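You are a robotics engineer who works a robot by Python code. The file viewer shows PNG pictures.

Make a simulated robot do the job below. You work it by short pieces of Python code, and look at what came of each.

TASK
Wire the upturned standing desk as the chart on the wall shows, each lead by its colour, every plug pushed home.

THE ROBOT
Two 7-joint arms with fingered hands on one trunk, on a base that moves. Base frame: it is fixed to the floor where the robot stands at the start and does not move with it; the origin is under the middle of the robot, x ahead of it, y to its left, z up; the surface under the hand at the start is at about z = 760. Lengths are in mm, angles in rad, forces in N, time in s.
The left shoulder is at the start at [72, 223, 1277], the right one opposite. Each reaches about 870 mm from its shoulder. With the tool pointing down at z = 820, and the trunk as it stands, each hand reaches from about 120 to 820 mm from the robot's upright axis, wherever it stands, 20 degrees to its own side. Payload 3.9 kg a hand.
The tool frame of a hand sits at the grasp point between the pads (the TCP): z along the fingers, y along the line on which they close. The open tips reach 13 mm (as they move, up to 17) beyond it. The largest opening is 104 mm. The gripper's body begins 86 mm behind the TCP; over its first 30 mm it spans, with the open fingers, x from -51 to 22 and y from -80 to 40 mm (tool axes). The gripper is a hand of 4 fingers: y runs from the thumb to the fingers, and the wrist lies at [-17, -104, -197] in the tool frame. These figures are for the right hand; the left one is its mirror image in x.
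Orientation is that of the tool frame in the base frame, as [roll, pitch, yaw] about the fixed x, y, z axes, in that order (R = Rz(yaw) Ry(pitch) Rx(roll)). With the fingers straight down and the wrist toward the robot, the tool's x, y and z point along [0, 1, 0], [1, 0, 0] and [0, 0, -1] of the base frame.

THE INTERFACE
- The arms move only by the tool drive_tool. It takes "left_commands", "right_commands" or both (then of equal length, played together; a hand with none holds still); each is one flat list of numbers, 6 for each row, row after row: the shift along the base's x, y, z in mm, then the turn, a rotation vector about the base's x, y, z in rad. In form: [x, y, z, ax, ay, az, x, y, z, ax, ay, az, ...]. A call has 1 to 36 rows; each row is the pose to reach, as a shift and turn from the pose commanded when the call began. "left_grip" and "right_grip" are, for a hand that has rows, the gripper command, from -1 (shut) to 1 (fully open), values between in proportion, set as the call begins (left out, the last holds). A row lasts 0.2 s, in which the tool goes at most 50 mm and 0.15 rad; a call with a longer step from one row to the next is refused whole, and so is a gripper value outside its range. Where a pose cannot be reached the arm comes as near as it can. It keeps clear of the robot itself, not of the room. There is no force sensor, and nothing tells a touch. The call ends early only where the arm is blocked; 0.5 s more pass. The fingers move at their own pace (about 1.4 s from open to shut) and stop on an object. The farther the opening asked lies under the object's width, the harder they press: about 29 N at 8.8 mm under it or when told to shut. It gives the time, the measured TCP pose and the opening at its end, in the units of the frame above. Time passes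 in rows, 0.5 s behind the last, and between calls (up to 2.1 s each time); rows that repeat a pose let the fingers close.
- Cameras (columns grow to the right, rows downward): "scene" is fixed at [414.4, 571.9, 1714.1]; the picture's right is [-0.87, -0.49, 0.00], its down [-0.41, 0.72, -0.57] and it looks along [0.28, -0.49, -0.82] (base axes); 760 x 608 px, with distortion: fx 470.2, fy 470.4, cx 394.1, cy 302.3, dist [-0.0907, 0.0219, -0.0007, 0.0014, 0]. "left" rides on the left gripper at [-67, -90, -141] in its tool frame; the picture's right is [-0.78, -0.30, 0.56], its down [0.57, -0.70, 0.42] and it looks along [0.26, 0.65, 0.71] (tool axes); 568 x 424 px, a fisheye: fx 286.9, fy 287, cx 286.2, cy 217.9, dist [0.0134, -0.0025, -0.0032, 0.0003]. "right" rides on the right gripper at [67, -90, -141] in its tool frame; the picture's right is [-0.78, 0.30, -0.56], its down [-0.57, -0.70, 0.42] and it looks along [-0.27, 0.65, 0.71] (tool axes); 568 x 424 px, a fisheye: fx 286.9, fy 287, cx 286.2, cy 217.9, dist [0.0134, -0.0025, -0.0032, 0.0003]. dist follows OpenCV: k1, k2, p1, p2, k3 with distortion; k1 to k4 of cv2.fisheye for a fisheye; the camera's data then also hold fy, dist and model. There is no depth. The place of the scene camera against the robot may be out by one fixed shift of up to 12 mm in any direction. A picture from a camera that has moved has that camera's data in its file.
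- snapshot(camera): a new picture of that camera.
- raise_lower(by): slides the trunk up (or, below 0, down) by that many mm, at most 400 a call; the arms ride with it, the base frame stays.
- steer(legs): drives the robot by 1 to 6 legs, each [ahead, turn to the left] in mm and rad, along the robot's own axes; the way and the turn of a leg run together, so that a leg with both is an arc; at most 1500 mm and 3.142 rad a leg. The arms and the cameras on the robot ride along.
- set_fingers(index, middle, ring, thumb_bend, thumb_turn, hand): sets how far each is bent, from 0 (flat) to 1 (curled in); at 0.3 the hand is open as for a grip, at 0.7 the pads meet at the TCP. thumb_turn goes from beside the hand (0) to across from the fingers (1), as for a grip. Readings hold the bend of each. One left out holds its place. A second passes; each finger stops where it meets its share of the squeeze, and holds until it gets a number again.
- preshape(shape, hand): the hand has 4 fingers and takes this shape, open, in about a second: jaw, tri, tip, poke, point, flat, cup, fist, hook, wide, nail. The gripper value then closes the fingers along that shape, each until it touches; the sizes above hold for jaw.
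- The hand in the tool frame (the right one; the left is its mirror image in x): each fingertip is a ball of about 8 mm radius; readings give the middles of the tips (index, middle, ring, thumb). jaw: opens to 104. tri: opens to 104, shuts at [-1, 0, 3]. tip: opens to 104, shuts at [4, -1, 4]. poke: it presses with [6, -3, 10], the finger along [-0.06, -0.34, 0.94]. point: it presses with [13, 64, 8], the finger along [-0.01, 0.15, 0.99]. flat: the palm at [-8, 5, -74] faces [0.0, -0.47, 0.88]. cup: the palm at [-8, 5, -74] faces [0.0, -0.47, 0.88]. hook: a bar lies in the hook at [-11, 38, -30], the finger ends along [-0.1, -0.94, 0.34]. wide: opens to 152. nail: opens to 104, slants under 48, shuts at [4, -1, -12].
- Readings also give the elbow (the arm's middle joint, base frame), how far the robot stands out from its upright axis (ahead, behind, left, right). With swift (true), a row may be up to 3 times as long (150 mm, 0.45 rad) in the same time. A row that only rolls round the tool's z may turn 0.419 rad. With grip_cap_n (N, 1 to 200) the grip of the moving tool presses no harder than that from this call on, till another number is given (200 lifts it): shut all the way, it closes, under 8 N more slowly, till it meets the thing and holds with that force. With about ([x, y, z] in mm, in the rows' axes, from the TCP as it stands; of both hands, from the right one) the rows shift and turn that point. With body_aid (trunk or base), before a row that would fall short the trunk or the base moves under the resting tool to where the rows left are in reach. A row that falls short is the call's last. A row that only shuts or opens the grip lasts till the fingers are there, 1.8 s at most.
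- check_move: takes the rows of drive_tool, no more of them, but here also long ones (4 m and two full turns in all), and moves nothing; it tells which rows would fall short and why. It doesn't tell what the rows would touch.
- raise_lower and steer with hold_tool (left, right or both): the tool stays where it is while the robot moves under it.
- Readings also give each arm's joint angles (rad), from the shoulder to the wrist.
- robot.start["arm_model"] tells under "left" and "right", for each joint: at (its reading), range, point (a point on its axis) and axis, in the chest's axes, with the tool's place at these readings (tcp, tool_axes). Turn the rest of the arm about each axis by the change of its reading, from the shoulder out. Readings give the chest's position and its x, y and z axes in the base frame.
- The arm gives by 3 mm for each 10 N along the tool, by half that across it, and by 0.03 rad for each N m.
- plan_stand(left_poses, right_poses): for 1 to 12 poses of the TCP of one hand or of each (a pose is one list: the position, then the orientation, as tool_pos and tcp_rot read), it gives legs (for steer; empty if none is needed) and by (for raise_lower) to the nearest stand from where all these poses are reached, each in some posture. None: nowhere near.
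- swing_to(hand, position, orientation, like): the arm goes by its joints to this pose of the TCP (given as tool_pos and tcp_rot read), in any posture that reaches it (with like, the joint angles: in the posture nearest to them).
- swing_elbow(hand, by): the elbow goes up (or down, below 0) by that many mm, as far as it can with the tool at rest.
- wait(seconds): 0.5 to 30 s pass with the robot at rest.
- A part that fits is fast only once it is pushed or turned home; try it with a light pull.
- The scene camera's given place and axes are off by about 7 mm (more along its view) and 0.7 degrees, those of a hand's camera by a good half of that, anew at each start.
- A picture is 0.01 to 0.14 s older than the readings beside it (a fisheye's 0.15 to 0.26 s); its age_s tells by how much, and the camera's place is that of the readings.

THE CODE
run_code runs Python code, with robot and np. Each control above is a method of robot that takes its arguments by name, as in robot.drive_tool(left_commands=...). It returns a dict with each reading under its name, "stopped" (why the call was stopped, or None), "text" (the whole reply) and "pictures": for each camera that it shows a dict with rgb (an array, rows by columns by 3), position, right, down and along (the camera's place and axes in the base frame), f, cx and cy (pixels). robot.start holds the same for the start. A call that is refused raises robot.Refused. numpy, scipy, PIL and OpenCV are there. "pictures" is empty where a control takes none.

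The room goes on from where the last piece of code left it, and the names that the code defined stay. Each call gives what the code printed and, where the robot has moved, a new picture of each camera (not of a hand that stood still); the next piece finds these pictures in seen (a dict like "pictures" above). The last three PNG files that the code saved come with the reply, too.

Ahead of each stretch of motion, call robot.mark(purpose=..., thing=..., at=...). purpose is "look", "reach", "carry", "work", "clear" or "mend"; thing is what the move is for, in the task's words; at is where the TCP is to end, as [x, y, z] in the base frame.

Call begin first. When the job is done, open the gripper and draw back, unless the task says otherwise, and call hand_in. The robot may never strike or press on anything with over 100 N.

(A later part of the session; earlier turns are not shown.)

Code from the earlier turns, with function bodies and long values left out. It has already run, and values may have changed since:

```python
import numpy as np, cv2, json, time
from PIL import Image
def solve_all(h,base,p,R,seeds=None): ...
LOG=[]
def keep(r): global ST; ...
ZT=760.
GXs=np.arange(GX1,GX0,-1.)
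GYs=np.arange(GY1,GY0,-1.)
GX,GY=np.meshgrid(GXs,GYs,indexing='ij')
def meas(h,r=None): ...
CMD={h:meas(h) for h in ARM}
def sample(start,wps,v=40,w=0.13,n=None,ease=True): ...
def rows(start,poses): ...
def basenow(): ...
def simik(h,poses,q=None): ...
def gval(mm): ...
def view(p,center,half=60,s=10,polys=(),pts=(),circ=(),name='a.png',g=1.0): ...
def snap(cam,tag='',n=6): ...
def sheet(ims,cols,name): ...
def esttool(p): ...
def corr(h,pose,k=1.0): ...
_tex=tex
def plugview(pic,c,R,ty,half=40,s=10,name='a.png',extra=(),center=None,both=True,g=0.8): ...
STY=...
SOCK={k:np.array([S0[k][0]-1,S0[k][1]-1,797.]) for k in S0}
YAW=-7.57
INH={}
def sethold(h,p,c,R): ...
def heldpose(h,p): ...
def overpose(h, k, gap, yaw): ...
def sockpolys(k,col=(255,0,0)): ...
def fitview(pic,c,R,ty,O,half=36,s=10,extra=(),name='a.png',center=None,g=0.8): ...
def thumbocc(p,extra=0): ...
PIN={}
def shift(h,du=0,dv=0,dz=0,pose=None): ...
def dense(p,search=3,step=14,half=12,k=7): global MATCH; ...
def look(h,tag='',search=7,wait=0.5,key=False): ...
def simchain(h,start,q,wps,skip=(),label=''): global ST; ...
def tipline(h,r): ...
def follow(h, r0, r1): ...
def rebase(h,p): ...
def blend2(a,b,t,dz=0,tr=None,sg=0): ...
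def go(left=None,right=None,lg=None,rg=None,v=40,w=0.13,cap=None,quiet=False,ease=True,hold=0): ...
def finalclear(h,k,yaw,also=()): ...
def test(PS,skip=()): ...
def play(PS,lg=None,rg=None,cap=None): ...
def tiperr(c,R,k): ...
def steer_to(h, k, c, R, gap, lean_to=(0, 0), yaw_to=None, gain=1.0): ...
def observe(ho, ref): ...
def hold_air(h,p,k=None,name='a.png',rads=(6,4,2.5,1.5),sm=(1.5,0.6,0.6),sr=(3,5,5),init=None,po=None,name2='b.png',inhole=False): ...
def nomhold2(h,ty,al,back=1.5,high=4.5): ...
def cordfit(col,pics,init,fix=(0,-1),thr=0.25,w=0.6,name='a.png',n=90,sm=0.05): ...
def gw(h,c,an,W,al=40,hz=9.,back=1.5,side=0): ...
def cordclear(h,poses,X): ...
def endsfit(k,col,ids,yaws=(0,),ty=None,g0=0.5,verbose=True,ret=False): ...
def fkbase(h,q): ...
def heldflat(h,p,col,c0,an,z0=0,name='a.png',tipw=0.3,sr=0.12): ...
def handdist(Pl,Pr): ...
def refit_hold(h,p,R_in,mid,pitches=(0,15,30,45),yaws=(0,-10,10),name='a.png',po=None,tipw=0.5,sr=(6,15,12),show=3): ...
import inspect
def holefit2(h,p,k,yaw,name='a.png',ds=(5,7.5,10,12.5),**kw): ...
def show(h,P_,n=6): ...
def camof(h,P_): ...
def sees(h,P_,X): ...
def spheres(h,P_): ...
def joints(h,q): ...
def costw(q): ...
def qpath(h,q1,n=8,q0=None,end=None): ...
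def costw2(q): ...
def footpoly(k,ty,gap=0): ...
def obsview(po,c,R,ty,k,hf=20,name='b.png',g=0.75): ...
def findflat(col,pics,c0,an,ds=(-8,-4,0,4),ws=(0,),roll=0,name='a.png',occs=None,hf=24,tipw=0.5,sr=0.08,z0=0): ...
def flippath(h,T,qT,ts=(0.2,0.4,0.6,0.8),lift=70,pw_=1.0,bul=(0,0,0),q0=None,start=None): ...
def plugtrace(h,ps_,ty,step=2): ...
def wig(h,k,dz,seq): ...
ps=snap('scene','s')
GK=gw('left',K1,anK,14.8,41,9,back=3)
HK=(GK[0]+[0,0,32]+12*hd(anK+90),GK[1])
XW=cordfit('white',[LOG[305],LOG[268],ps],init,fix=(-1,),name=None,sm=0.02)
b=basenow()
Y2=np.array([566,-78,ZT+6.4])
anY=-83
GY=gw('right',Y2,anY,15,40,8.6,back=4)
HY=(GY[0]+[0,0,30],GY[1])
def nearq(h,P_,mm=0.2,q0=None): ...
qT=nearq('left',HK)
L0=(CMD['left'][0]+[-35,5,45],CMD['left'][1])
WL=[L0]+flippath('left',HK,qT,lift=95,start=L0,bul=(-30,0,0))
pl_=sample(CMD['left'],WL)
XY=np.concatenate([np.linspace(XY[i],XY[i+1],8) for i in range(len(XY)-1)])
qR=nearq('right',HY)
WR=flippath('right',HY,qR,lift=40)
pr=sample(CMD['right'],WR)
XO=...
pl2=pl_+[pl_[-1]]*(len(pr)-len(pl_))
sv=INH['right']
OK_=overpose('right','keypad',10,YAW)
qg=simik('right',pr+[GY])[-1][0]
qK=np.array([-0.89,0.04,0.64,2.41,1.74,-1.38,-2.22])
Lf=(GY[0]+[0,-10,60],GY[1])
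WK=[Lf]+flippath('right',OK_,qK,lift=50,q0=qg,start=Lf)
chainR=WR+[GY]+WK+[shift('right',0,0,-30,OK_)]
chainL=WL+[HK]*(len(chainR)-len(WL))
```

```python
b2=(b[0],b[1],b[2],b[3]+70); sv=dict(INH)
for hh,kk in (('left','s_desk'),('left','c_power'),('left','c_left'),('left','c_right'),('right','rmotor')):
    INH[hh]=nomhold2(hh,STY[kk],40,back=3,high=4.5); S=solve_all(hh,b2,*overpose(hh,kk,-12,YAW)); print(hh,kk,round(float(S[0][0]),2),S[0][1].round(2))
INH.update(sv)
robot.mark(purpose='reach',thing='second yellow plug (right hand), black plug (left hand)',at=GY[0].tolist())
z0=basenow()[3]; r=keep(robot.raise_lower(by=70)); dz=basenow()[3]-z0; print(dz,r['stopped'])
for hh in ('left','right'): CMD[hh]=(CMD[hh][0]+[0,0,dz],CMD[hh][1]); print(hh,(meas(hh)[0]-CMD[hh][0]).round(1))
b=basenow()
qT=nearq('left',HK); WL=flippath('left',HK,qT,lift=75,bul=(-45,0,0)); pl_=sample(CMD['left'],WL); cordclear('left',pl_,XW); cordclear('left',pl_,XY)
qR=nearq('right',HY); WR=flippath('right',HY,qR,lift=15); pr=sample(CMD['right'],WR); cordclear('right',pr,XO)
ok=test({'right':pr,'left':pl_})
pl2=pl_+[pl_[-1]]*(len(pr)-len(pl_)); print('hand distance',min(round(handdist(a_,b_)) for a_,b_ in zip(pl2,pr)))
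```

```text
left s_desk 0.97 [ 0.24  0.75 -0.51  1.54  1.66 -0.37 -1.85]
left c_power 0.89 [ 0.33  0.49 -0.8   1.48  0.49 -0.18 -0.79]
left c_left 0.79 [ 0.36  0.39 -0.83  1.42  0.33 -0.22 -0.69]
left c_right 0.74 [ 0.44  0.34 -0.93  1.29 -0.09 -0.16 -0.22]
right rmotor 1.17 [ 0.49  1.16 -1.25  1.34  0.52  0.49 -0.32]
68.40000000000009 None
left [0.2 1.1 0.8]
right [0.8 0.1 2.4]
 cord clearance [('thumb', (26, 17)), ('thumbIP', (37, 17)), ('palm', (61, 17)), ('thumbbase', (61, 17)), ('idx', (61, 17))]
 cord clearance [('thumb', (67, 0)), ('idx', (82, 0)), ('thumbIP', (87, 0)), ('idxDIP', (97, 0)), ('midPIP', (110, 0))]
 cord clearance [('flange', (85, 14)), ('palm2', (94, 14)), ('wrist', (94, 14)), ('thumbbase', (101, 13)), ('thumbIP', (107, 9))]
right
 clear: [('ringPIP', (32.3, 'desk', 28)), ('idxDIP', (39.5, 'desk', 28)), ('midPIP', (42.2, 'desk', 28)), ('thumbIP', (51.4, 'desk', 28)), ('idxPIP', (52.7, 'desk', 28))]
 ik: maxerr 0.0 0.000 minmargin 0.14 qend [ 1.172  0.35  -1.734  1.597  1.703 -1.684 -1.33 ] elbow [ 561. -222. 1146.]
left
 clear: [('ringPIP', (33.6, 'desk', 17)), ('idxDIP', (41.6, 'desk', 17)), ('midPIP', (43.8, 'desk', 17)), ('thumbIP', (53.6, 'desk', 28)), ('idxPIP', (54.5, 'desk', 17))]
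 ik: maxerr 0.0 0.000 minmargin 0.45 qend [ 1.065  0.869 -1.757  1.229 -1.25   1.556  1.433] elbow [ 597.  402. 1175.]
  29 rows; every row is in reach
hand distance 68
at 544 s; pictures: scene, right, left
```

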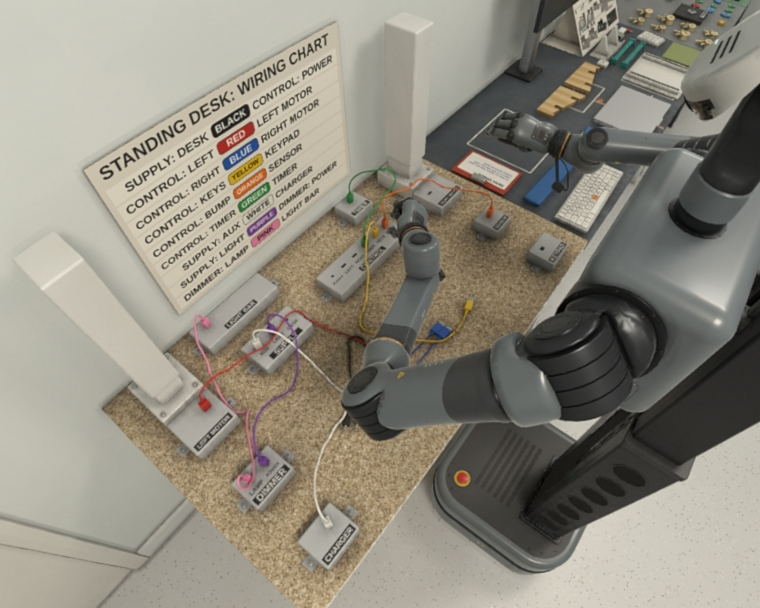

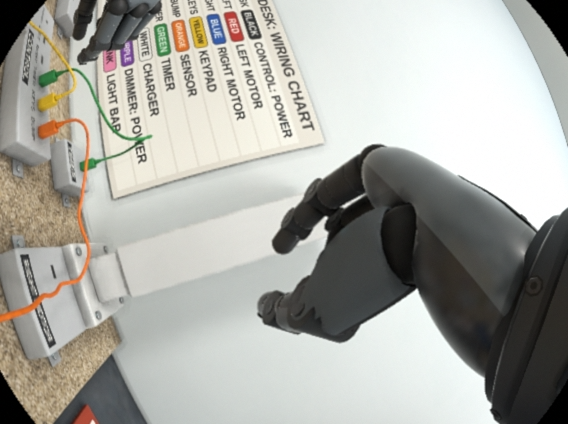

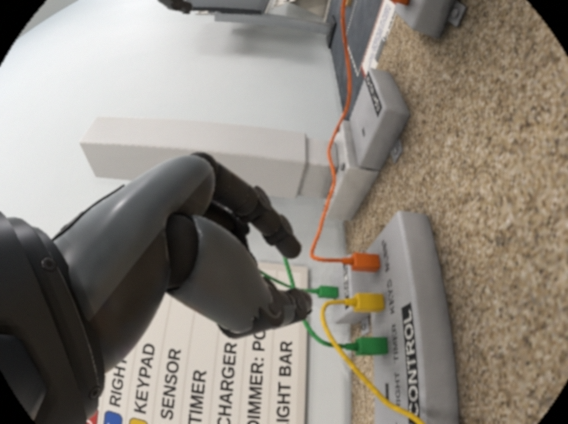

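```python
pa=look('left','raised',wait=0); pb=look('right','raised',wait=0); psr=snap('scene','raised')
for kk,col in (('c_keys','yellow'),('c_bump','orange'),('c_timer','green')): endsfit(kk,col,[pa['id'],pb['id']])
if ok:
    r=play({'right':pr,'left':pl_},lg=gval(24),rg=gval(25))
    p=look('right','hover Y2'); pl=look('left','hover K1',wait=0)
    h='right'
    Y2,RY2=findflat('yellow',[p],Y2,anY,ds=(-4,0,4),ws=(-3,0,3),occs=[thumbocc(p)],name=None)
    t_,Rt=esttool(p); T=t_+np.array(p['r'][h+'_fingertips'])@Rt.T; print(((T[[0,3]]-Y2)@RY2).round(1))
    plugview(p,Y2,RY2,'usb',50,6,name='a.png');
```

```text
Traceback (most recent call last):
  File "code50", line 31, in look
    dense(p,search=search,step=20,half=16,k=4); wallmatch(p,search=search,k=3); BA(it=3,verbose=0)
    ~~~~~^^^^^^^^^^^^^^^^^^^^^^^^^^^^^^^^^^^^^
  File "code50", line 21, in dense
    i=p['id']; TEX[i]=T=tex(p); MATCH=[m for m in MATCH if m.get('wall') or i not in(m['a'],m['b'])]
                        ~~~^^^
  File "code25", line 4, in tex
    im,m,res=_tex(p); q={k:p[k] for k in ('position','right','down','along','f','fy','cx','cy','dist','model','id')}
             ~~~~^^^
  File "code12", line 34, in tex
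    X=np.stack([GX,GY,np.full_like(GX,ZT)],-1); c=(X-p['position']); dist=np.linalg.norm(c,axis=-1)
ValueError: setting an array element with a sequence. The requested array has an inhomogeneous shape after 2 dimensions. The detected shape was (2, 3) + inhomogeneous part.
at 544 s; pictures: none, as the robot has not moved
```

```python
GRY=GY
print(GX.shape,GX[0,:3],GX[:3,0],GX.min(),GX.max())
import re
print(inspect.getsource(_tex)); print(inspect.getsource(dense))
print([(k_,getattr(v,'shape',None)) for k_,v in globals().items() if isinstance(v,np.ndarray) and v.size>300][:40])
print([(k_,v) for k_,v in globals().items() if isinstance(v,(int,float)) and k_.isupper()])
```

```text
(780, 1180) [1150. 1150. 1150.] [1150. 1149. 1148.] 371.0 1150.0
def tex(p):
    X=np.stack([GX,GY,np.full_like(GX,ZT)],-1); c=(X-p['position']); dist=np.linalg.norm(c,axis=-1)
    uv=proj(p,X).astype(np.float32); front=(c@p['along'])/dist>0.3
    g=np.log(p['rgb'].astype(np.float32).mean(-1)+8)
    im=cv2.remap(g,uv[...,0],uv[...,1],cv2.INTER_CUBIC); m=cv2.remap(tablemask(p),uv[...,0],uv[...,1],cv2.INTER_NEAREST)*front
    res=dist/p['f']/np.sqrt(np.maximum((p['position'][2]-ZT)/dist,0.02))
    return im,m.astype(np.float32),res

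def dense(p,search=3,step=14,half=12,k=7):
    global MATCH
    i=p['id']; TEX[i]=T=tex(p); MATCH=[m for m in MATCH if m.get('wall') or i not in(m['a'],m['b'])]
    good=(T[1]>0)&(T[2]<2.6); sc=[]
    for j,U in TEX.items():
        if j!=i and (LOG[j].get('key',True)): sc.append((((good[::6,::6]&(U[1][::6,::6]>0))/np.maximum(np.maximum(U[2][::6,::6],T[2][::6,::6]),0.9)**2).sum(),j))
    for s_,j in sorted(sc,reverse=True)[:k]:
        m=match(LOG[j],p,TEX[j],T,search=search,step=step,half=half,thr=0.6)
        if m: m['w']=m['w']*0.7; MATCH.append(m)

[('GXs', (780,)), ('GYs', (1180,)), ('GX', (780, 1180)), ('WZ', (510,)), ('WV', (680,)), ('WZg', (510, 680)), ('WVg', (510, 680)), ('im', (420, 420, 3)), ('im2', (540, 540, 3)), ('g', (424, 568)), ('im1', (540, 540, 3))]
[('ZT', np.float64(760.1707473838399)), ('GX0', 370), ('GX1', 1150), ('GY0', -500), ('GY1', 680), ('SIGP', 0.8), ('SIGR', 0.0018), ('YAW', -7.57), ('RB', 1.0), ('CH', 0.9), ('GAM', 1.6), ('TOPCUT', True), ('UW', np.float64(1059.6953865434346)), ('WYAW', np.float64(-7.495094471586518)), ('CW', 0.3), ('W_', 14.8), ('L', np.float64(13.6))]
at 544 s; pictures: none, as the robot has not moved
```

```python
GX,GY=np.meshgrid(GXs,GYs,indexing='ij'); print(GX.shape,GY[0,:2])
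print(LOG[-1]['tag'],LOG[-1]['id']); LOG.pop()
pa=look('left','raised',wait=0); pb=look('right','raised',wait=0); psr=snap('scene','raised')
for kk,col in (('c_keys','yellow'),('c_bump','orange'),('c_timer','green')): endsfit(kk,col,[pa['id'],pb['id']])
if ok:
    r=play({'right':pr,'left':pl_},lg=gval(24),rg=gval(25))
    p=look('right','hover Y2'); pl=look('left','hover K1',wait=0)
    h='right'
    Y2,RY2=findflat('yellow',[p],Y2,anY,ds=(-4,0,4),ws=(-3,0,3),occs=[thumbocc(p)],name=None)
    t_,Rt=esttool(p); T=t_+np.array(p['r'][h+'_fingertips'])@Rt.T; print(((T[[0,3]]-Y2)@RY2).round(1))
    plugview(p,Y2,RY2,'usb',50,6,name='a.png');
```

```text
(780, 1180) [680. 679.]
raised 332
view 332 raised n [101, 94, 102, 80, 10, 10, 4, 9] res 0.13 ZT 760.17 dp [-0.596  0.242  0.264 -0.681 -0.107 -0.602] est-cmd [-1.32   1.079  1.254] [ 0.947  4.945 -1.088] read-cmd [0.241 1.143 0.798]
view 333 raised n [32, 30, 30, 17, 37, 32, 43, 16] res 0.17 ZT 760.18 dp [-0.776  0.233 -0.108 -0.417  1.057  0.032] est-cmd [0.265 0.625 2.272] [-1.001  0.552  0.096] read-cmd [0.8 0.1 2.4]
c_keys centre h 14.02 gap 0.42 yaw -6 lean [ 1.3 -1. ] res 0.16
    view 332  bottom 1.15 (6) top 27.30 (2)
    view 333  bottom 1.39 (3) top 27.54 (2)
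c_bump centre h 14.04 gap 0.44 yaw -3 lean [ 0.1 -0.1] res 0.15
    view 332  bottom 0.71 (1) top 27.74 (5)
    view 333  bottom 0.83 (2) top 27.43 (2)
c_timer centre h 13.57 gap -0.03 yaw -5 lean [ 0.1 -0.1] res 0.16
    view 332  bottom 1.07 (5) top 27.06 (1)
    view 333  bottom 1.65 (3) top 27.13 (2)
right t 551.0 pos [566.  -68.  800.6] err [1.4 0.6 1.8] [-0.001 -0.005  0.   ] open 24.1 tips [8.7, 19.9, 4.9] [0.7, -21.3, 3.8] q [1.08, 0.36, -1.64, 1.6, 1.61, -1.77, -1.32] elbow [548.0, -230.0, 1128.0]
left t 551.0 pos [633.2 285.6 803.5] err [0.6 1.3 2.4] [-0.001  0.003  0.005] open 21.8 tips [-8.0, 18.6, 4.0] [-0.1, -20.8, 2.9] q [1.27, 0.82, -2.12, 1.24, -0.98, 1.4, 1.36] elbow [620.0, 379.0, 1216.0]
view 335 hover Y2 n [82, 46, 33] res 0.13 ZT 760.18 dp [ 0.171  0.833  0.379 -0.076  0.666  1.199] est-cmd [-0.863 -0.121  1.052] [-1.087 -2.74   1.249] read-cmd [-0.758 -0.277  0.976]
view 336 hover K1 n [57, 15, 64, 67, 11, 13] res 0.21 ZT 760.19 dp [ 0.634 -0.44   0.073 -2.938 -0.99  -0.409] est-cmd [0.912 1.046 2.766] [-2.943  0.53   4.805] read-cmd [0.561 1.303 2.372]
[565.  -76.    6.4] yaw -81.9 pitch -0.1 roll 0.8
    res 0.25 [61]
[565.  -76.    6.4] yaw -81.9 pitch -0.1 roll 0.9
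    res 0.25 [61]
[565.1 -75.9   6.6] yaw -82.1 pitch -0.2 roll 2.0
    res 0.26 [61]
[[ -3.4  21.6 -32. ]
 [  1.2 -20.1 -33.9]]
at 552 s; pictures: scene, right, left, a.png
```

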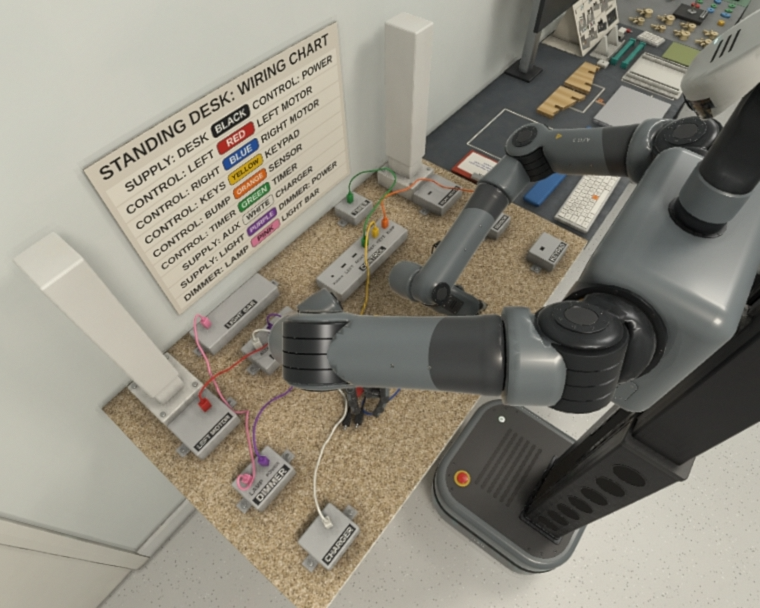

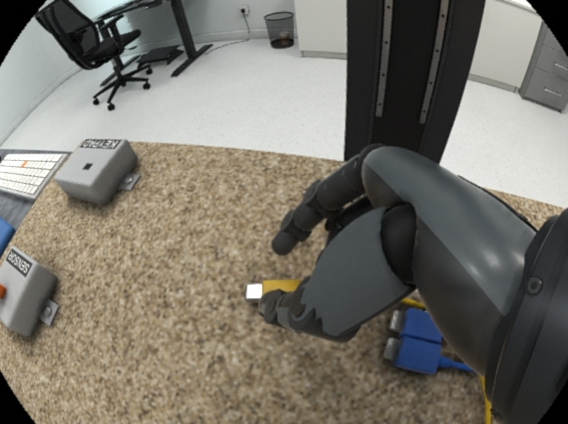

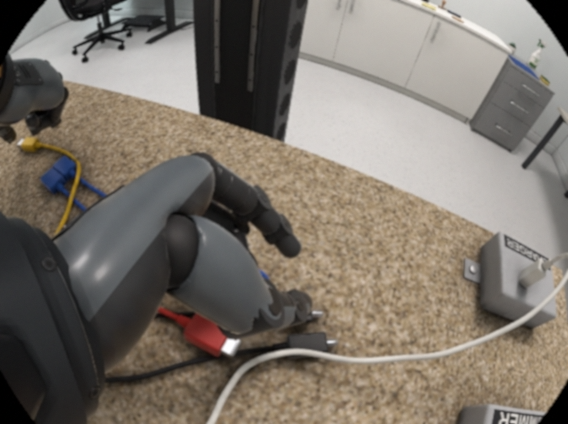

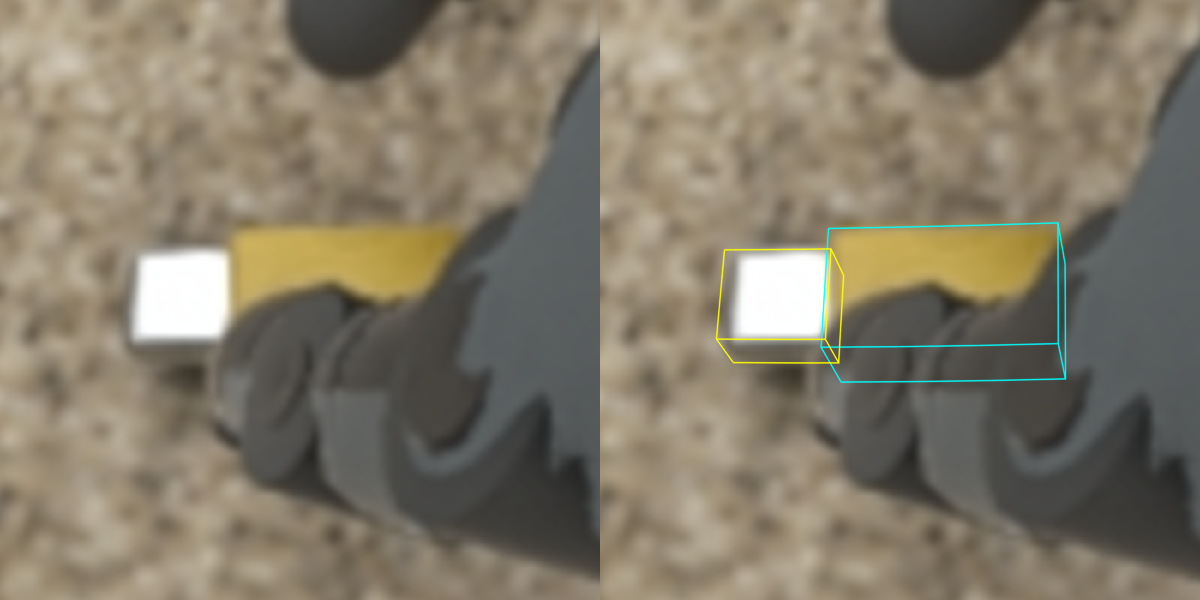

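```python
endsfit('charger','white',[pl['id'],303,304],yaws=(0,45,90,135))
anY=-82; G=corr(h,gw(h,Y2,anY,15,40,9.0,back=4.5))
r=play({h:[blend2(CMD[h],G,0.5),blend2(CMD[h],G,0.87),G]})
r=go(right=[G],rg=-1,cap=16,hold=1); p=look(h,'closed Y2')
c,R=heldflat(h,p,'yellow',Y2,anY)
```

```text
charger centre h 10.91 gap -2.89 yaw 67 lean [-0.8 -1.3] res 0.16
    view 336  bottom -3.04 (5) top 26.96 (7)
    view 303  bottom -4.06 (1) top -
    view 304  bottom -3.55 (1) top -
right t 552.4 pos [564.  -66.1 770.2] err [-0.1 -0.   2. ] [-0.006 -0.003 -0.003] open 24.1 tips [8.1, 19.3, 3.9] [0.7, -21.3, 3.8] q [1.04, 0.3, -1.68, 1.49, 1.56, -1.74, -1.37] elbow [541.0, -216.0, 1111.0]
right t 554.1 pos [563.9 -66.  770.9] err [-0.2  0.1  2.7] [-0.006 -0.009 -0.004] open 9.9 tips [7.5, 11.7, 4.3] [-0.7, -14.9, 3.1] q [1.04, 0.3, -1.68, 1.5, 1.56, -1.74, -1.37] elbow [541.0, -216.0, 1111.0]
view 337 closed Y2 n [74, 40, 28, 6] res 0.13 ZT 760.19 dp [-0.583 -0.255 -0.161 -1.794  0.14   1.14 ] est-cmd [-0.352 -0.578  2.607] [-6.288 -6.764 -2.214] read-cmd [-0.242  0.078  2.707]
[565.3 -75.3   7.6] yaw -81.6 pitch -2.4 roll 3.6
0.16984462816143372 [93]
in hand [ 4.341 -2.02   7.995] tips in plug frame [-3.81  13.667 -3.25 ] [ -3.519 -14.147  -1.656]
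pinch in plug frame [-3.665 -0.24  -2.453]
at 555 s; pictures: scene, right, a.png
```

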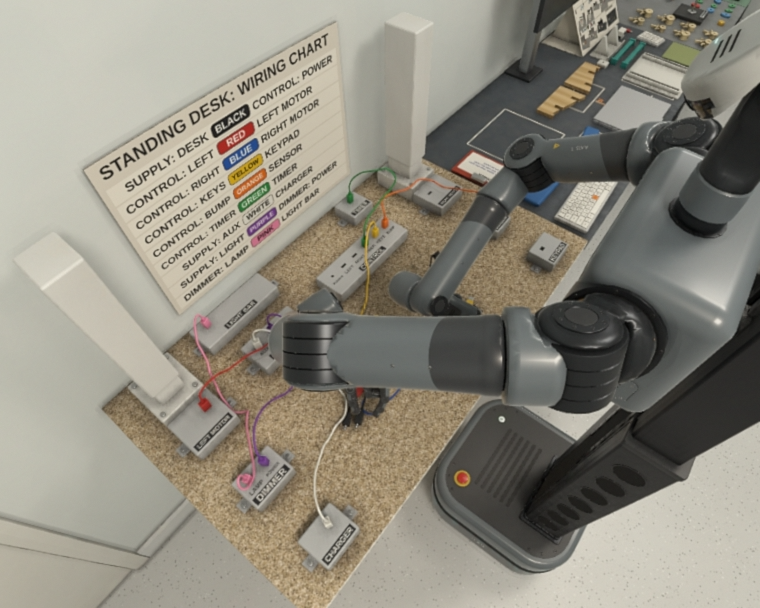

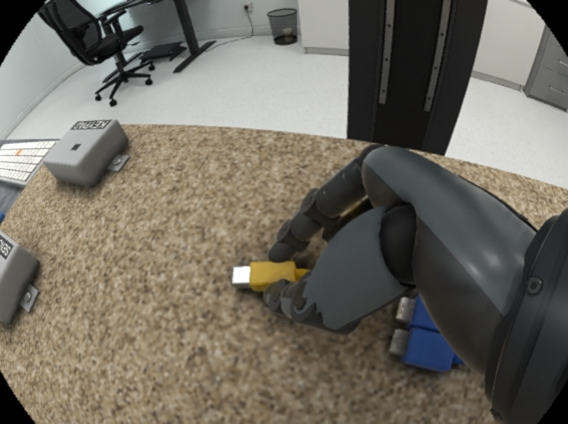

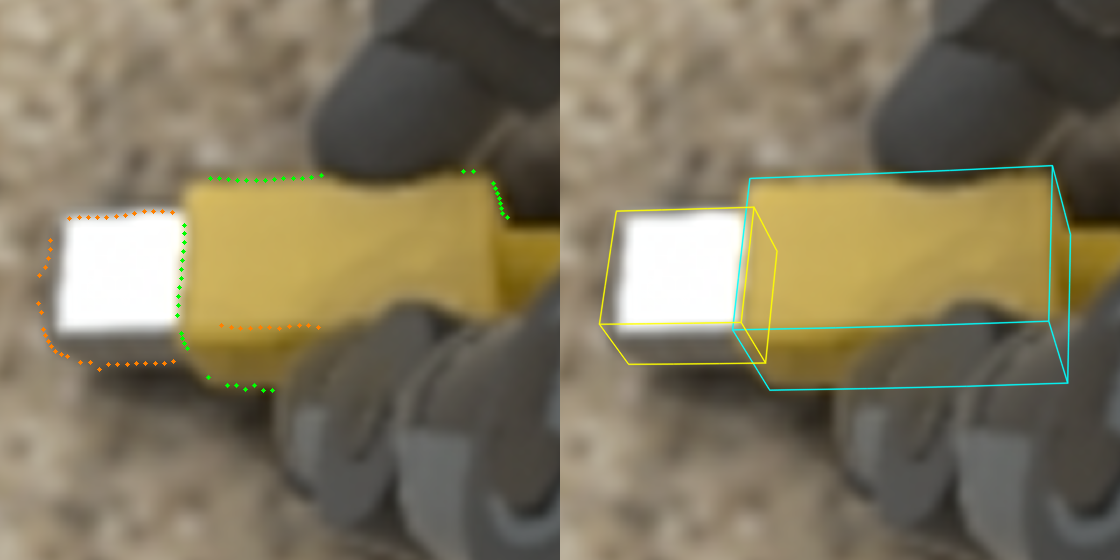

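```python
k='keypad'; b=basenow(); a0=CMD[h]; q0=np.array(ST['right_joint angles'])
O=overpose(h,k,12,YAW); finalclear(h,k,YAW); qK=nearq(h,O,0.15,np.array([-0.89,0.04,0.64,2.41,1.74,-1.38,-2.22])); print(qK.round(2))
Rq=lambda t: fkbase(h,q0*(1-t)+qK*t)[1]
W=[(a0[0]+[2,2,55],a0[1]),(a0[0]+[2,0,120],Rq(0.12)),(np.array([560,-105,935.]),Rq(0.3)),(np.array([535,-180,940.]),Rq(0.52)),(np.array([495,-265,915.]),Rq(0.76)),(O[0]+[3,6,28],Rq(0.94)),O]
ps_=sample(a0,W); ok=test({h:ps_}); plugtrace(h,ps_,'usb',3); cordclear(h,ps_,XO); print(min(handdist(CMD['left'],x) for x in ps_))
```

```text
right keypad -7.57 [('thumbIP|keypad', 22.6), ('idxDIP|keypad', 26.3), ('idxPIP|keypad', 42.0), ('thumbbase|keypad', 43.6)] cam [ 346. -333.] 53 | ik [(0.44, [-0.71, 0.03, 0.57, 1.76, -1.5, 1.46, 0.42])]
[-0.82  0.11  0.54  2.21  1.69 -1.37 -2.33]
right
 clear: [('ringPIP', (25.6, 'desk', 0)), ('idxDIP', (32.8, 'desk', 0)), ('midPIP', (35.5, 'desk', 0)), ('thumbIP', (43.6, 'keypad', 26)), ('idxPIP', (46.1, 'desk', 0))]
 ik: maxerr 0.0 0.000 minmargin 0.18 qend [-0.868  0.214  0.494  2.201  1.762 -1.27  -2.342] elbow [  55. -191. 1060.]
  27 rows; every row is in reach
[ 570. -100.   28.] axis [ 0.15 -0.99 -0.05] d [ 0.05  0.06 -1.  ] box 28
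[568. -98.  93.] axis [ 0.07 -0.94 -0.33] d [-0.06  0.33 -0.94] box 93
[ 560. -107.  121.] axis [-0.09 -0.77 -0.63] d [-0.1   0.64 -0.76] box 121
[ 551. -120.  143.] axis [-0.25 -0.48 -0.84] d [-0.03  0.87 -0.49] box 143
[ 535. -150.  144.] axis [-0.34 -0.16 -0.93] d [ 0.22  0.94 -0.24] box 144
[ 520. -182.  144.] axis [-0.33  0.16 -0.93] d [ 0.5   0.86 -0.03] box 144
[ 503. -225.  130.] axis [-0.19  0.31 -0.93] d [0.79 0.61 0.04] box 107
[ 488. -267.  107.] axis [-0.04  0.3  -0.95] d [0.96 0.29 0.05] box 72
[ 472. -306.   71.] axis [ 0.02  0.11 -0.99] d [ 1.   -0.03  0.02] box 35
 cord clearance [('wrist', (107, 14)), ('flange', (118, 14)), ('cam', (120, 13)), ('palm2', (136, 15)), ('thumbbase', (149, 16))]
65.31036881272988
at 555 s; pictures: scene
```

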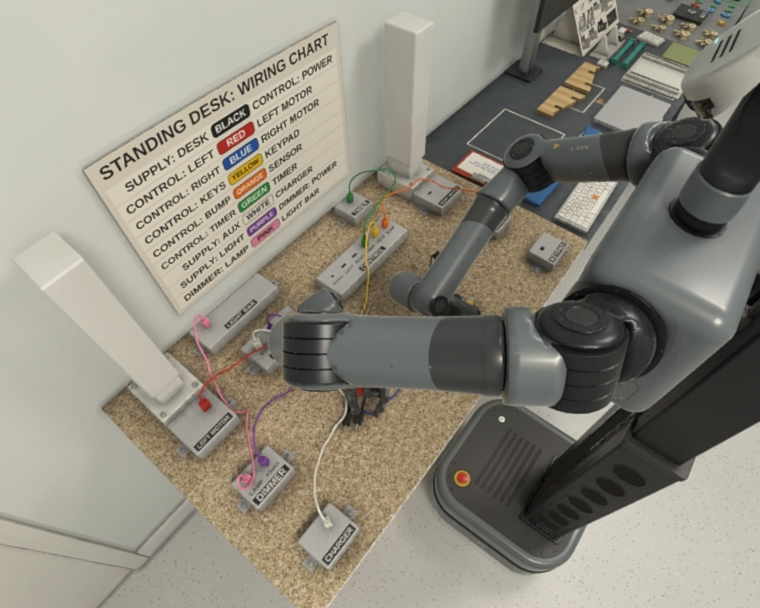

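```python
robot.mark(purpose='carry',thing='yellow plug to KEYPAD',at=O[0].tolist())
r0=p['r']; r=play({h:ps_}); p=look(h,'pre keypad')
INH[h]=follow(h,r0,p['r']); rebase(h,p)
c,R=refit_hold(h,p,PIN[h]['R'],PIN[h]['mid'],pitches=(-15,0,15),show=2)
print(tiperr(c,R,k)); plo=observe('left',pl); Image.fromarray(plo['rgb']).save('b.png')
```

```text
right t 560.5 pos [ 467.  -315.2  845.9] err [0.5 0.  2.1] [-0.    -0.004 -0.004] open 10.9 tips [8.5, 12.2, 4.7] [-1.8, -13.5, 2.4] q [-1.08, 0.87, 0.31, 2.14, 2.39, -0.76, -2.66] elbow [43.0, -337.0, 1182.0]
view 338 pre keypad n [42, 43, 99, 31, 27, 43] res 0.43 ZT 760.20 dp [-0.858  1.155 -0.336  0.467  1.145 -0.293] est-cmd [-0.554  0.454  1.723] [-1.654 -1.737 -1.72 ] read-cmd [0.033 0.25  2.616]
pinch in plug frame [-3.665 -0.24  -2.453]
0 10 turn [-7.   5.8  1.5] pinch [-4.  -0.4 -3.5] res 0.12 [100]
-15 10 turn [-7.   5.7  1.6] pinch [-4.  -0.4 -3.5] res 0.12 [100]
15 -10 turn [-7.1  6.1  1.4] pinch [-3.9 -0.3 -3.4] res 0.13 [102]
0 0 turn [-7.   5.7  1.6] pinch [-4.  -0.4 -3.4] res 0.12 [99]
15 0 turn [-7.1  6.   1.4] pinch [-3.9 -0.4 -3.5] res 0.13 [100]
(array([-2.85 ,  0.192, 13.003]), array([-5.664, -1.33 ]), np.float64(7.3110013925865625))
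at 561 s; pictures: scene, right, a.png, b.png
```

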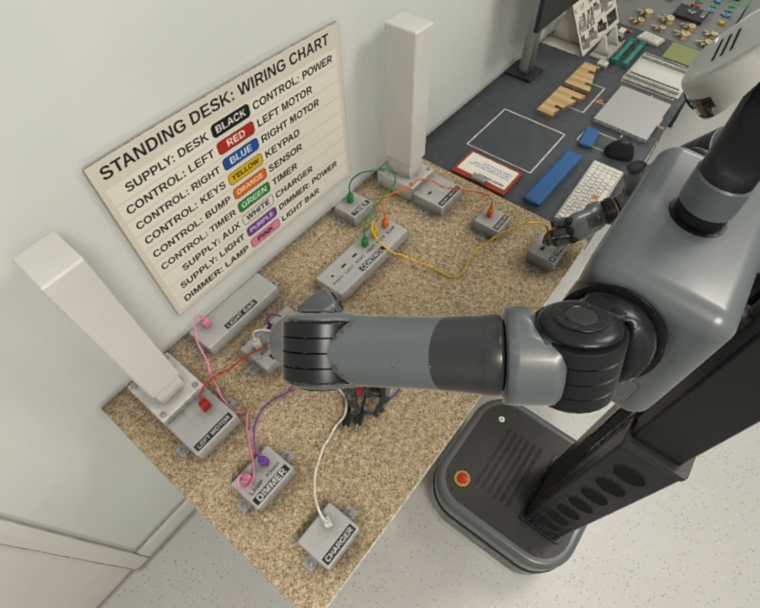

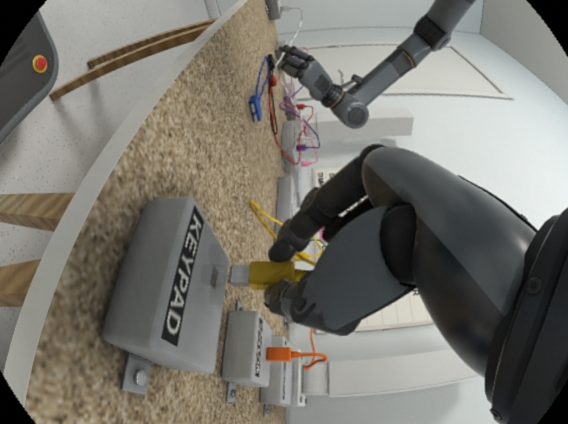

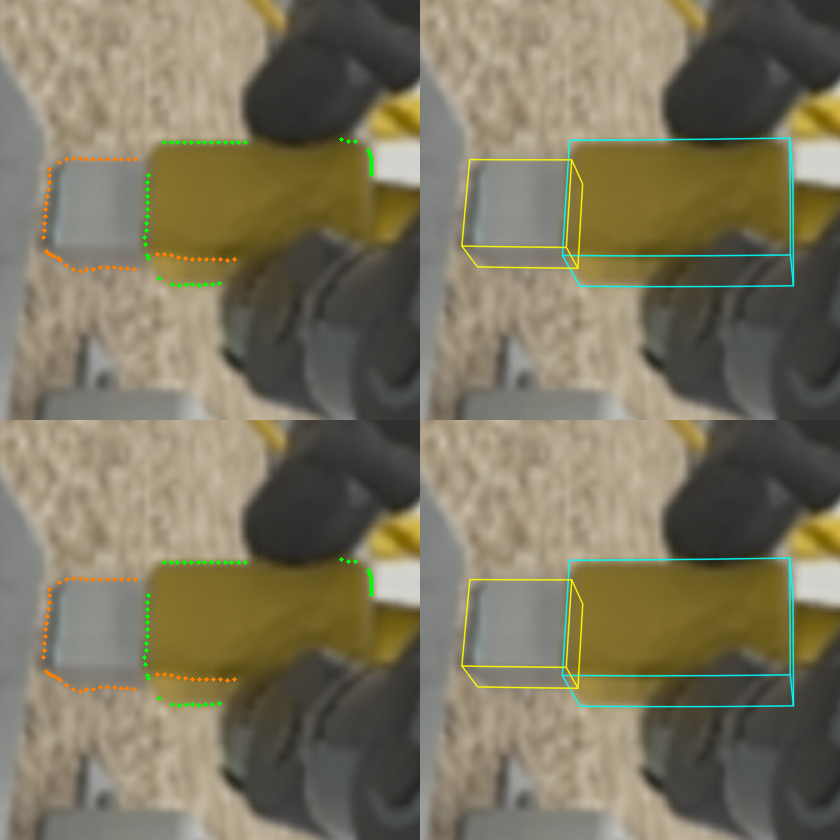

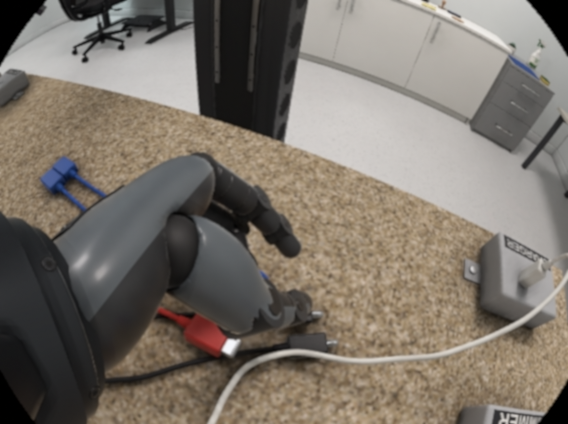

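```python
ims=[]
for q in (LOG[338],LOG[337],LOG[335],LOG[287]):
    im,_=view(q,SOCK[k],16,12,polys=sockpolys(k),name=None,g=0.8); im0,_=view(q,SOCK[k],16,12,name=None,g=0.8); ims+=[im0,im]
sheet(ims,4,'a.png')
```

```text
at 561 s; pictures: a.png
```

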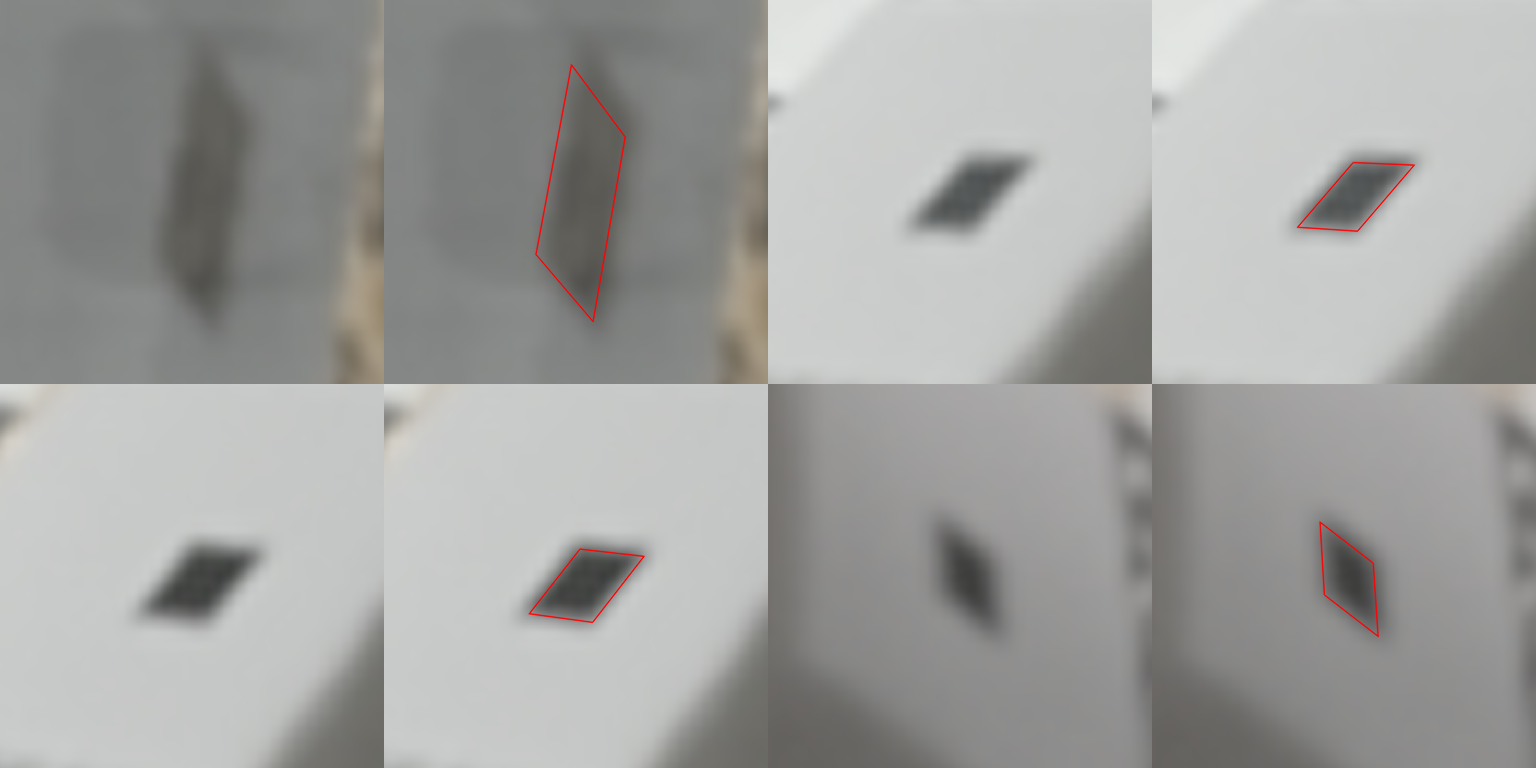

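```python
sethold(h,p,c,R); rebase(h,p)
c,R=hold_air(h,p,k,init=(c,R),name=None)
T=shift(h,0,0.4,0,steer_to(h,k,c,R,2.5,lean_to=(-1,0),yaw_to=4.5))
ps_=sample(CMD[h],[T],v=6,w=0.06)
if test({h:ps_+[shift(h,0,0,-20,T)]}):
    r0=p['r']; r=play({h:ps_}); p=look(h,'over keypad')
    INH[h]=follow(h,r0,p['r']); rebase(h,p); c,R=hold_air(h,p,k)
    im,_=view(p,SOCK[k]+[0,0,4],22,14,polys=sockpolys(k),name=None,g=0.8); im0,_=view(p,SOCK[k]+[0,0,4],22,14,name=None,g=0.8); sheet([im0,im],2,'b.png')
```

```text
in hand [ 4.801 -1.76   8.897] tips in plug frame [-3.728 14.355 -2.496] [ -4.187 -15.082  -4.44 ]
pinch in plug frame [-3.958 -0.364 -3.468]
 own res 0.14 [101] turn in hand [ 0.6 -0.2  0.1] slip [-0.02 -0.06 -0.11] sd tip [0.07 0.18 0.47] sd rot [0.8 0.9 0.4]
    tip-socket: u -2.65 v 0.32 up 12.97 gap under body 26.07 lean u -5.5 v -1.2 deg yaw-desk 6.7
right
 clear: [('thumbIP', (10.5, 'keypad', 2)), ('idxDIP', (16.4, 'keypad', 2)), ('thumbbase', (30.7, 'keypad', 2)), ('idxPIP', (31.1, 'keypad', 2)), ('midPIP', (42.1, 'keypad', 2))]
 ik: maxerr 0.0 0.000 minmargin 0.13 qend [-0.92   0.388  0.371  2.057  2.002 -1.067 -2.585] elbow [  44. -231. 1086.]
  3 rows; every row is in reach
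right t 561.8 pos [ 464.9 -315.6  834.3] err [-1.3  0.1  1.2] [ 0.002 -0.003 -0.005] open 10.8 tips [8.5, 12.2, 4.7] [-1.2, -15.6, 2.8] q [-1.03, 0.72, 0.29, 2.08, 2.36, -0.83, -2.74] elbow [37.0, -308.0, 1149.0]
view 340 over keypad n [27, 36, 16, 16, 69, 22] res 0.50 ZT 760.20 dp [-0.194  0.554  0.024 -0.733  0.077 -0.889] est-cmd [-0.382  0.611  1.168] [ 1.464 -1.165 -3.352] read-cmd [-1.283  0.137  1.256]
pinch in plug frame [-3.978 -0.424 -3.577]
 own res 0.28 [91] turn in hand [ 0.2  4.4 -1.3] slip [0.92 0.28 0.45] sd tip [0.14 0.41 1.09] sd rot [1.1 1.9 0.8]
    tip-socket: u -2.51 v -0.51 up 2.76 gap under body 15.86 lean u -5.3 v -1.5 deg yaw-desk 4.3
at 562 s; pictures: scene, right, a.png, b.png
```

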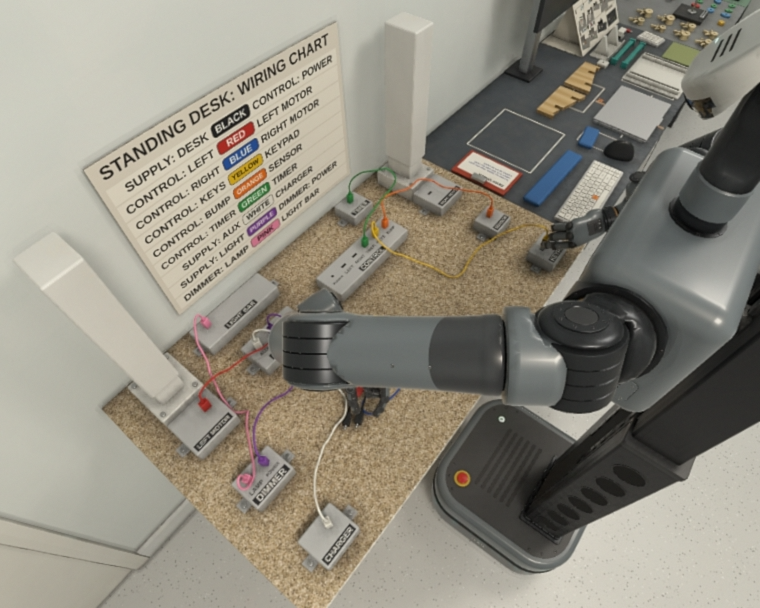

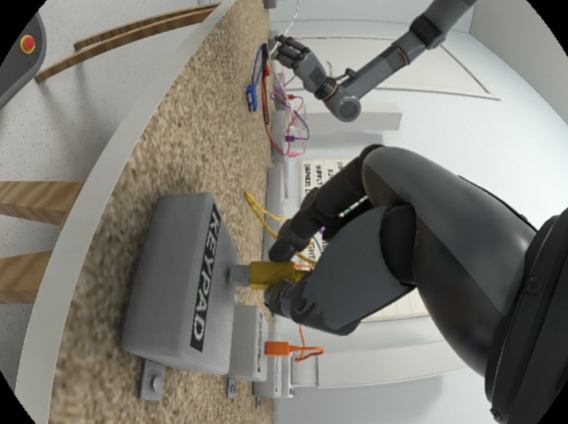

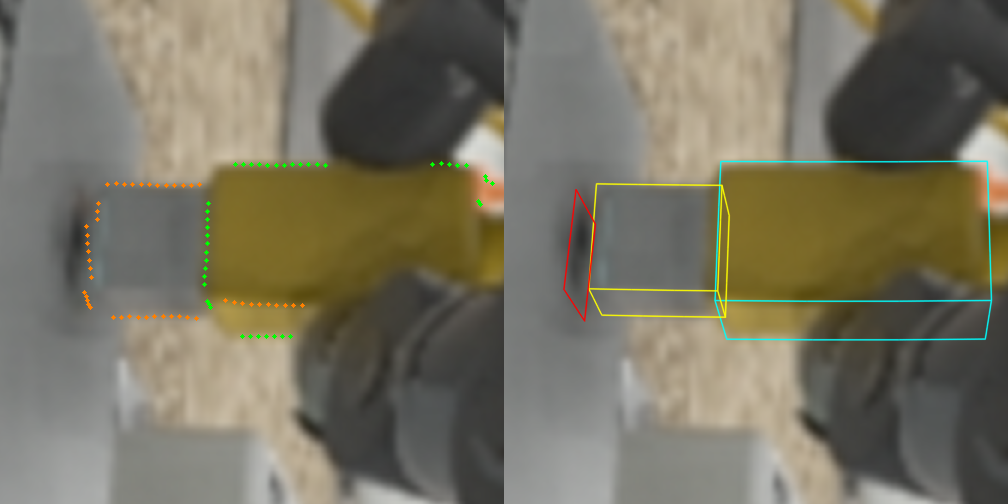

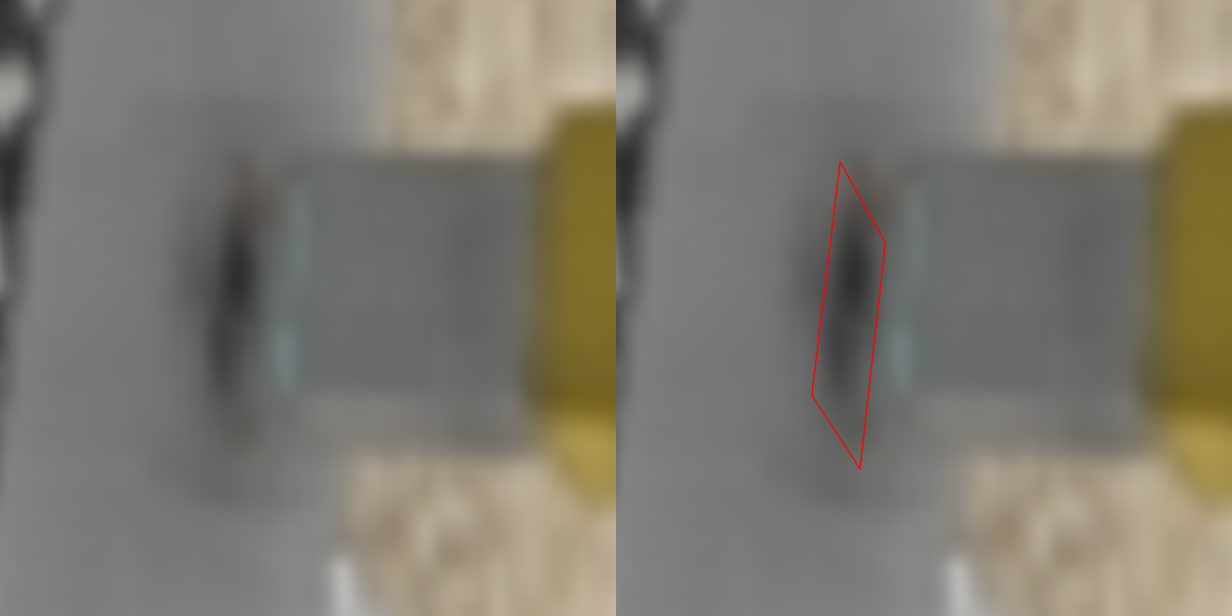

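```python
def frompin(h,p):
    m,_=tipline(h,p['r']); Rin=PIN[h]['R']; INH[h]=(m-Rin@PIN[h]['mid'],Rin.copy()); return heldpose(h,p)
c,R=frompin(h,p); print(tiperr(c,R,k))
ims=[view(q,np.array([265.,275]),45,6,name=None,g=0.8)[0] for q in (LOG[337],LOG[338],LOG[340])]
sheet(ims,3,'b.png'); fitview(p,c,R,'usb',[],42,6,extra=sockpolys(k),center=c+R[:,0]*10,name='a.png');
```

```text
(array([0.118, 0.68 , 1.944]), array([-1.059,  0.207]), np.float64(4.45403802198741))
at 562 s; pictures: b.png, a.png
```

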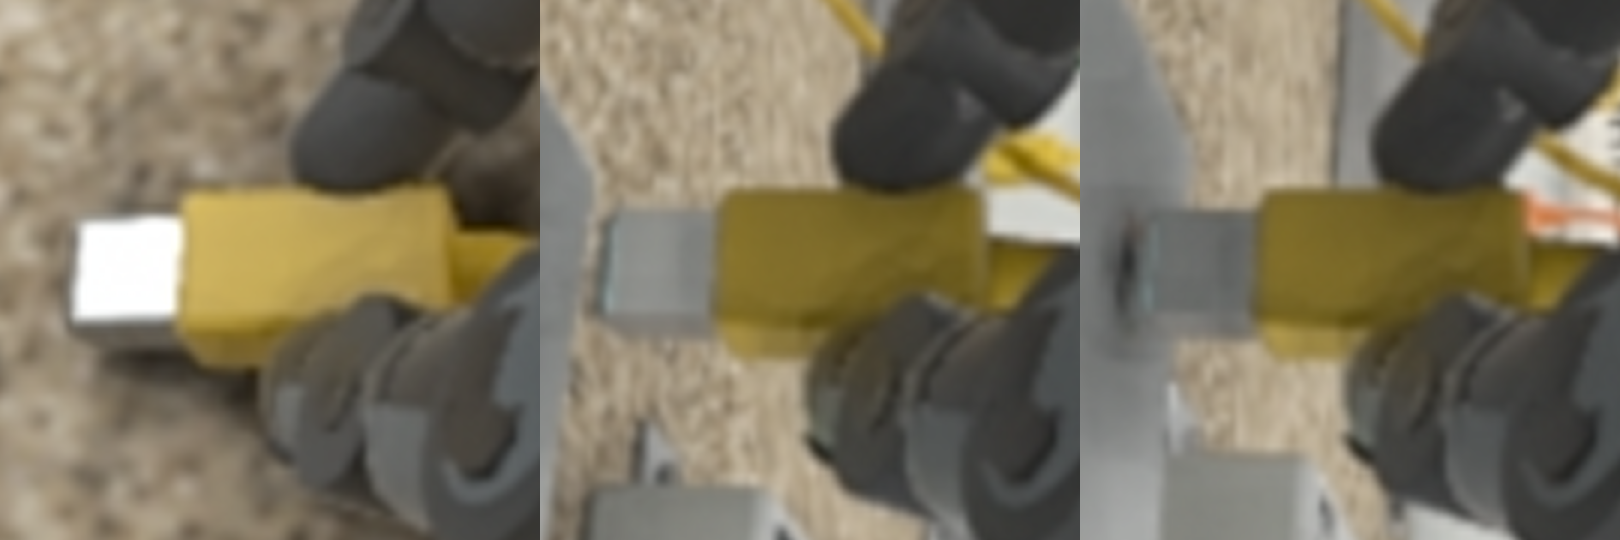

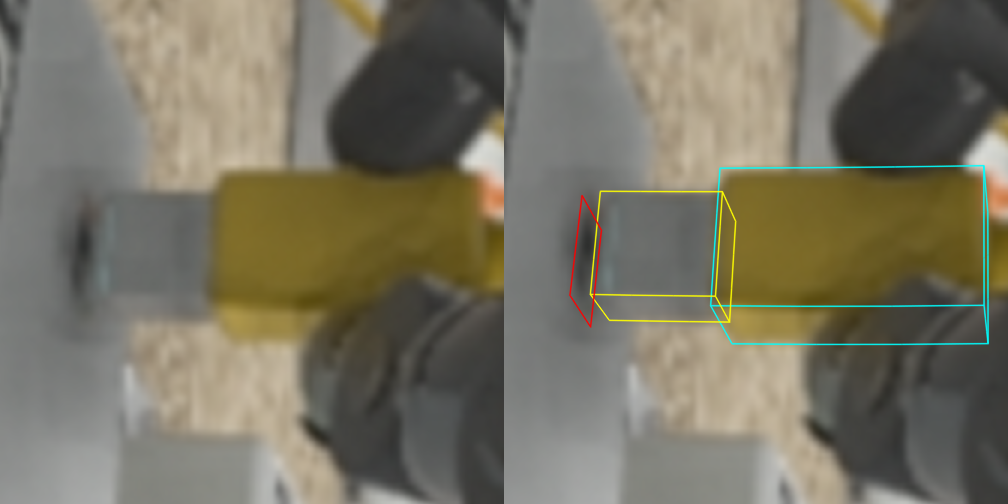

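```python
robot.mark(purpose='work',thing='yellow plug into KEYPAD socket',at=(CMD[h][0]-[0,0,15]).tolist())
A=shift(h,0,-0.3,-1.5); B=shift(h,0,-0.3,-7.5)
r=play({h:[A,blend2(A,B,0.5),B]})
p=look(h,'Y2 enter')
c,R=holefit2(h,p,k,YAW,ds=(0,2.5,4,6))
```

```text
right t 563.5 pos [ 466.6 -314.2  828.2] err [0.5 1.8 2.6] [ 0.002 -0.002 -0.002] open 10.8 tips [8.5, 12.2, 4.7] [-1.5, -13.6, 2.5] q [-1.0, 0.63, 0.31, 2.08, 2.25, -0.89, -2.68] elbow [34.0, -284.0, 1132.0]
view 341 Y2 enter n [20, 32, 11, 9, 46, 18] res 0.51 ZT 760.21 dp [-0.744 -0.407  0.446  1.038 -0.611 -1.257] est-cmd [-0.693  0.821  2.783] [ 1.686 -2.888 -2.765] read-cmd [0.556 1.935 2.256]
  341 depth 3.10 off [-0.2  0.1] lean [-1.4 -1.5] yaw 5.0 defl(u,v,z) [0.3 2.  2.3] res 0.22 [64] tips [[-3.8, 12.6, -3.6], [-4.6, -13.0, -4.8]]
at 564 s; pictures: scene, right, a.png
```

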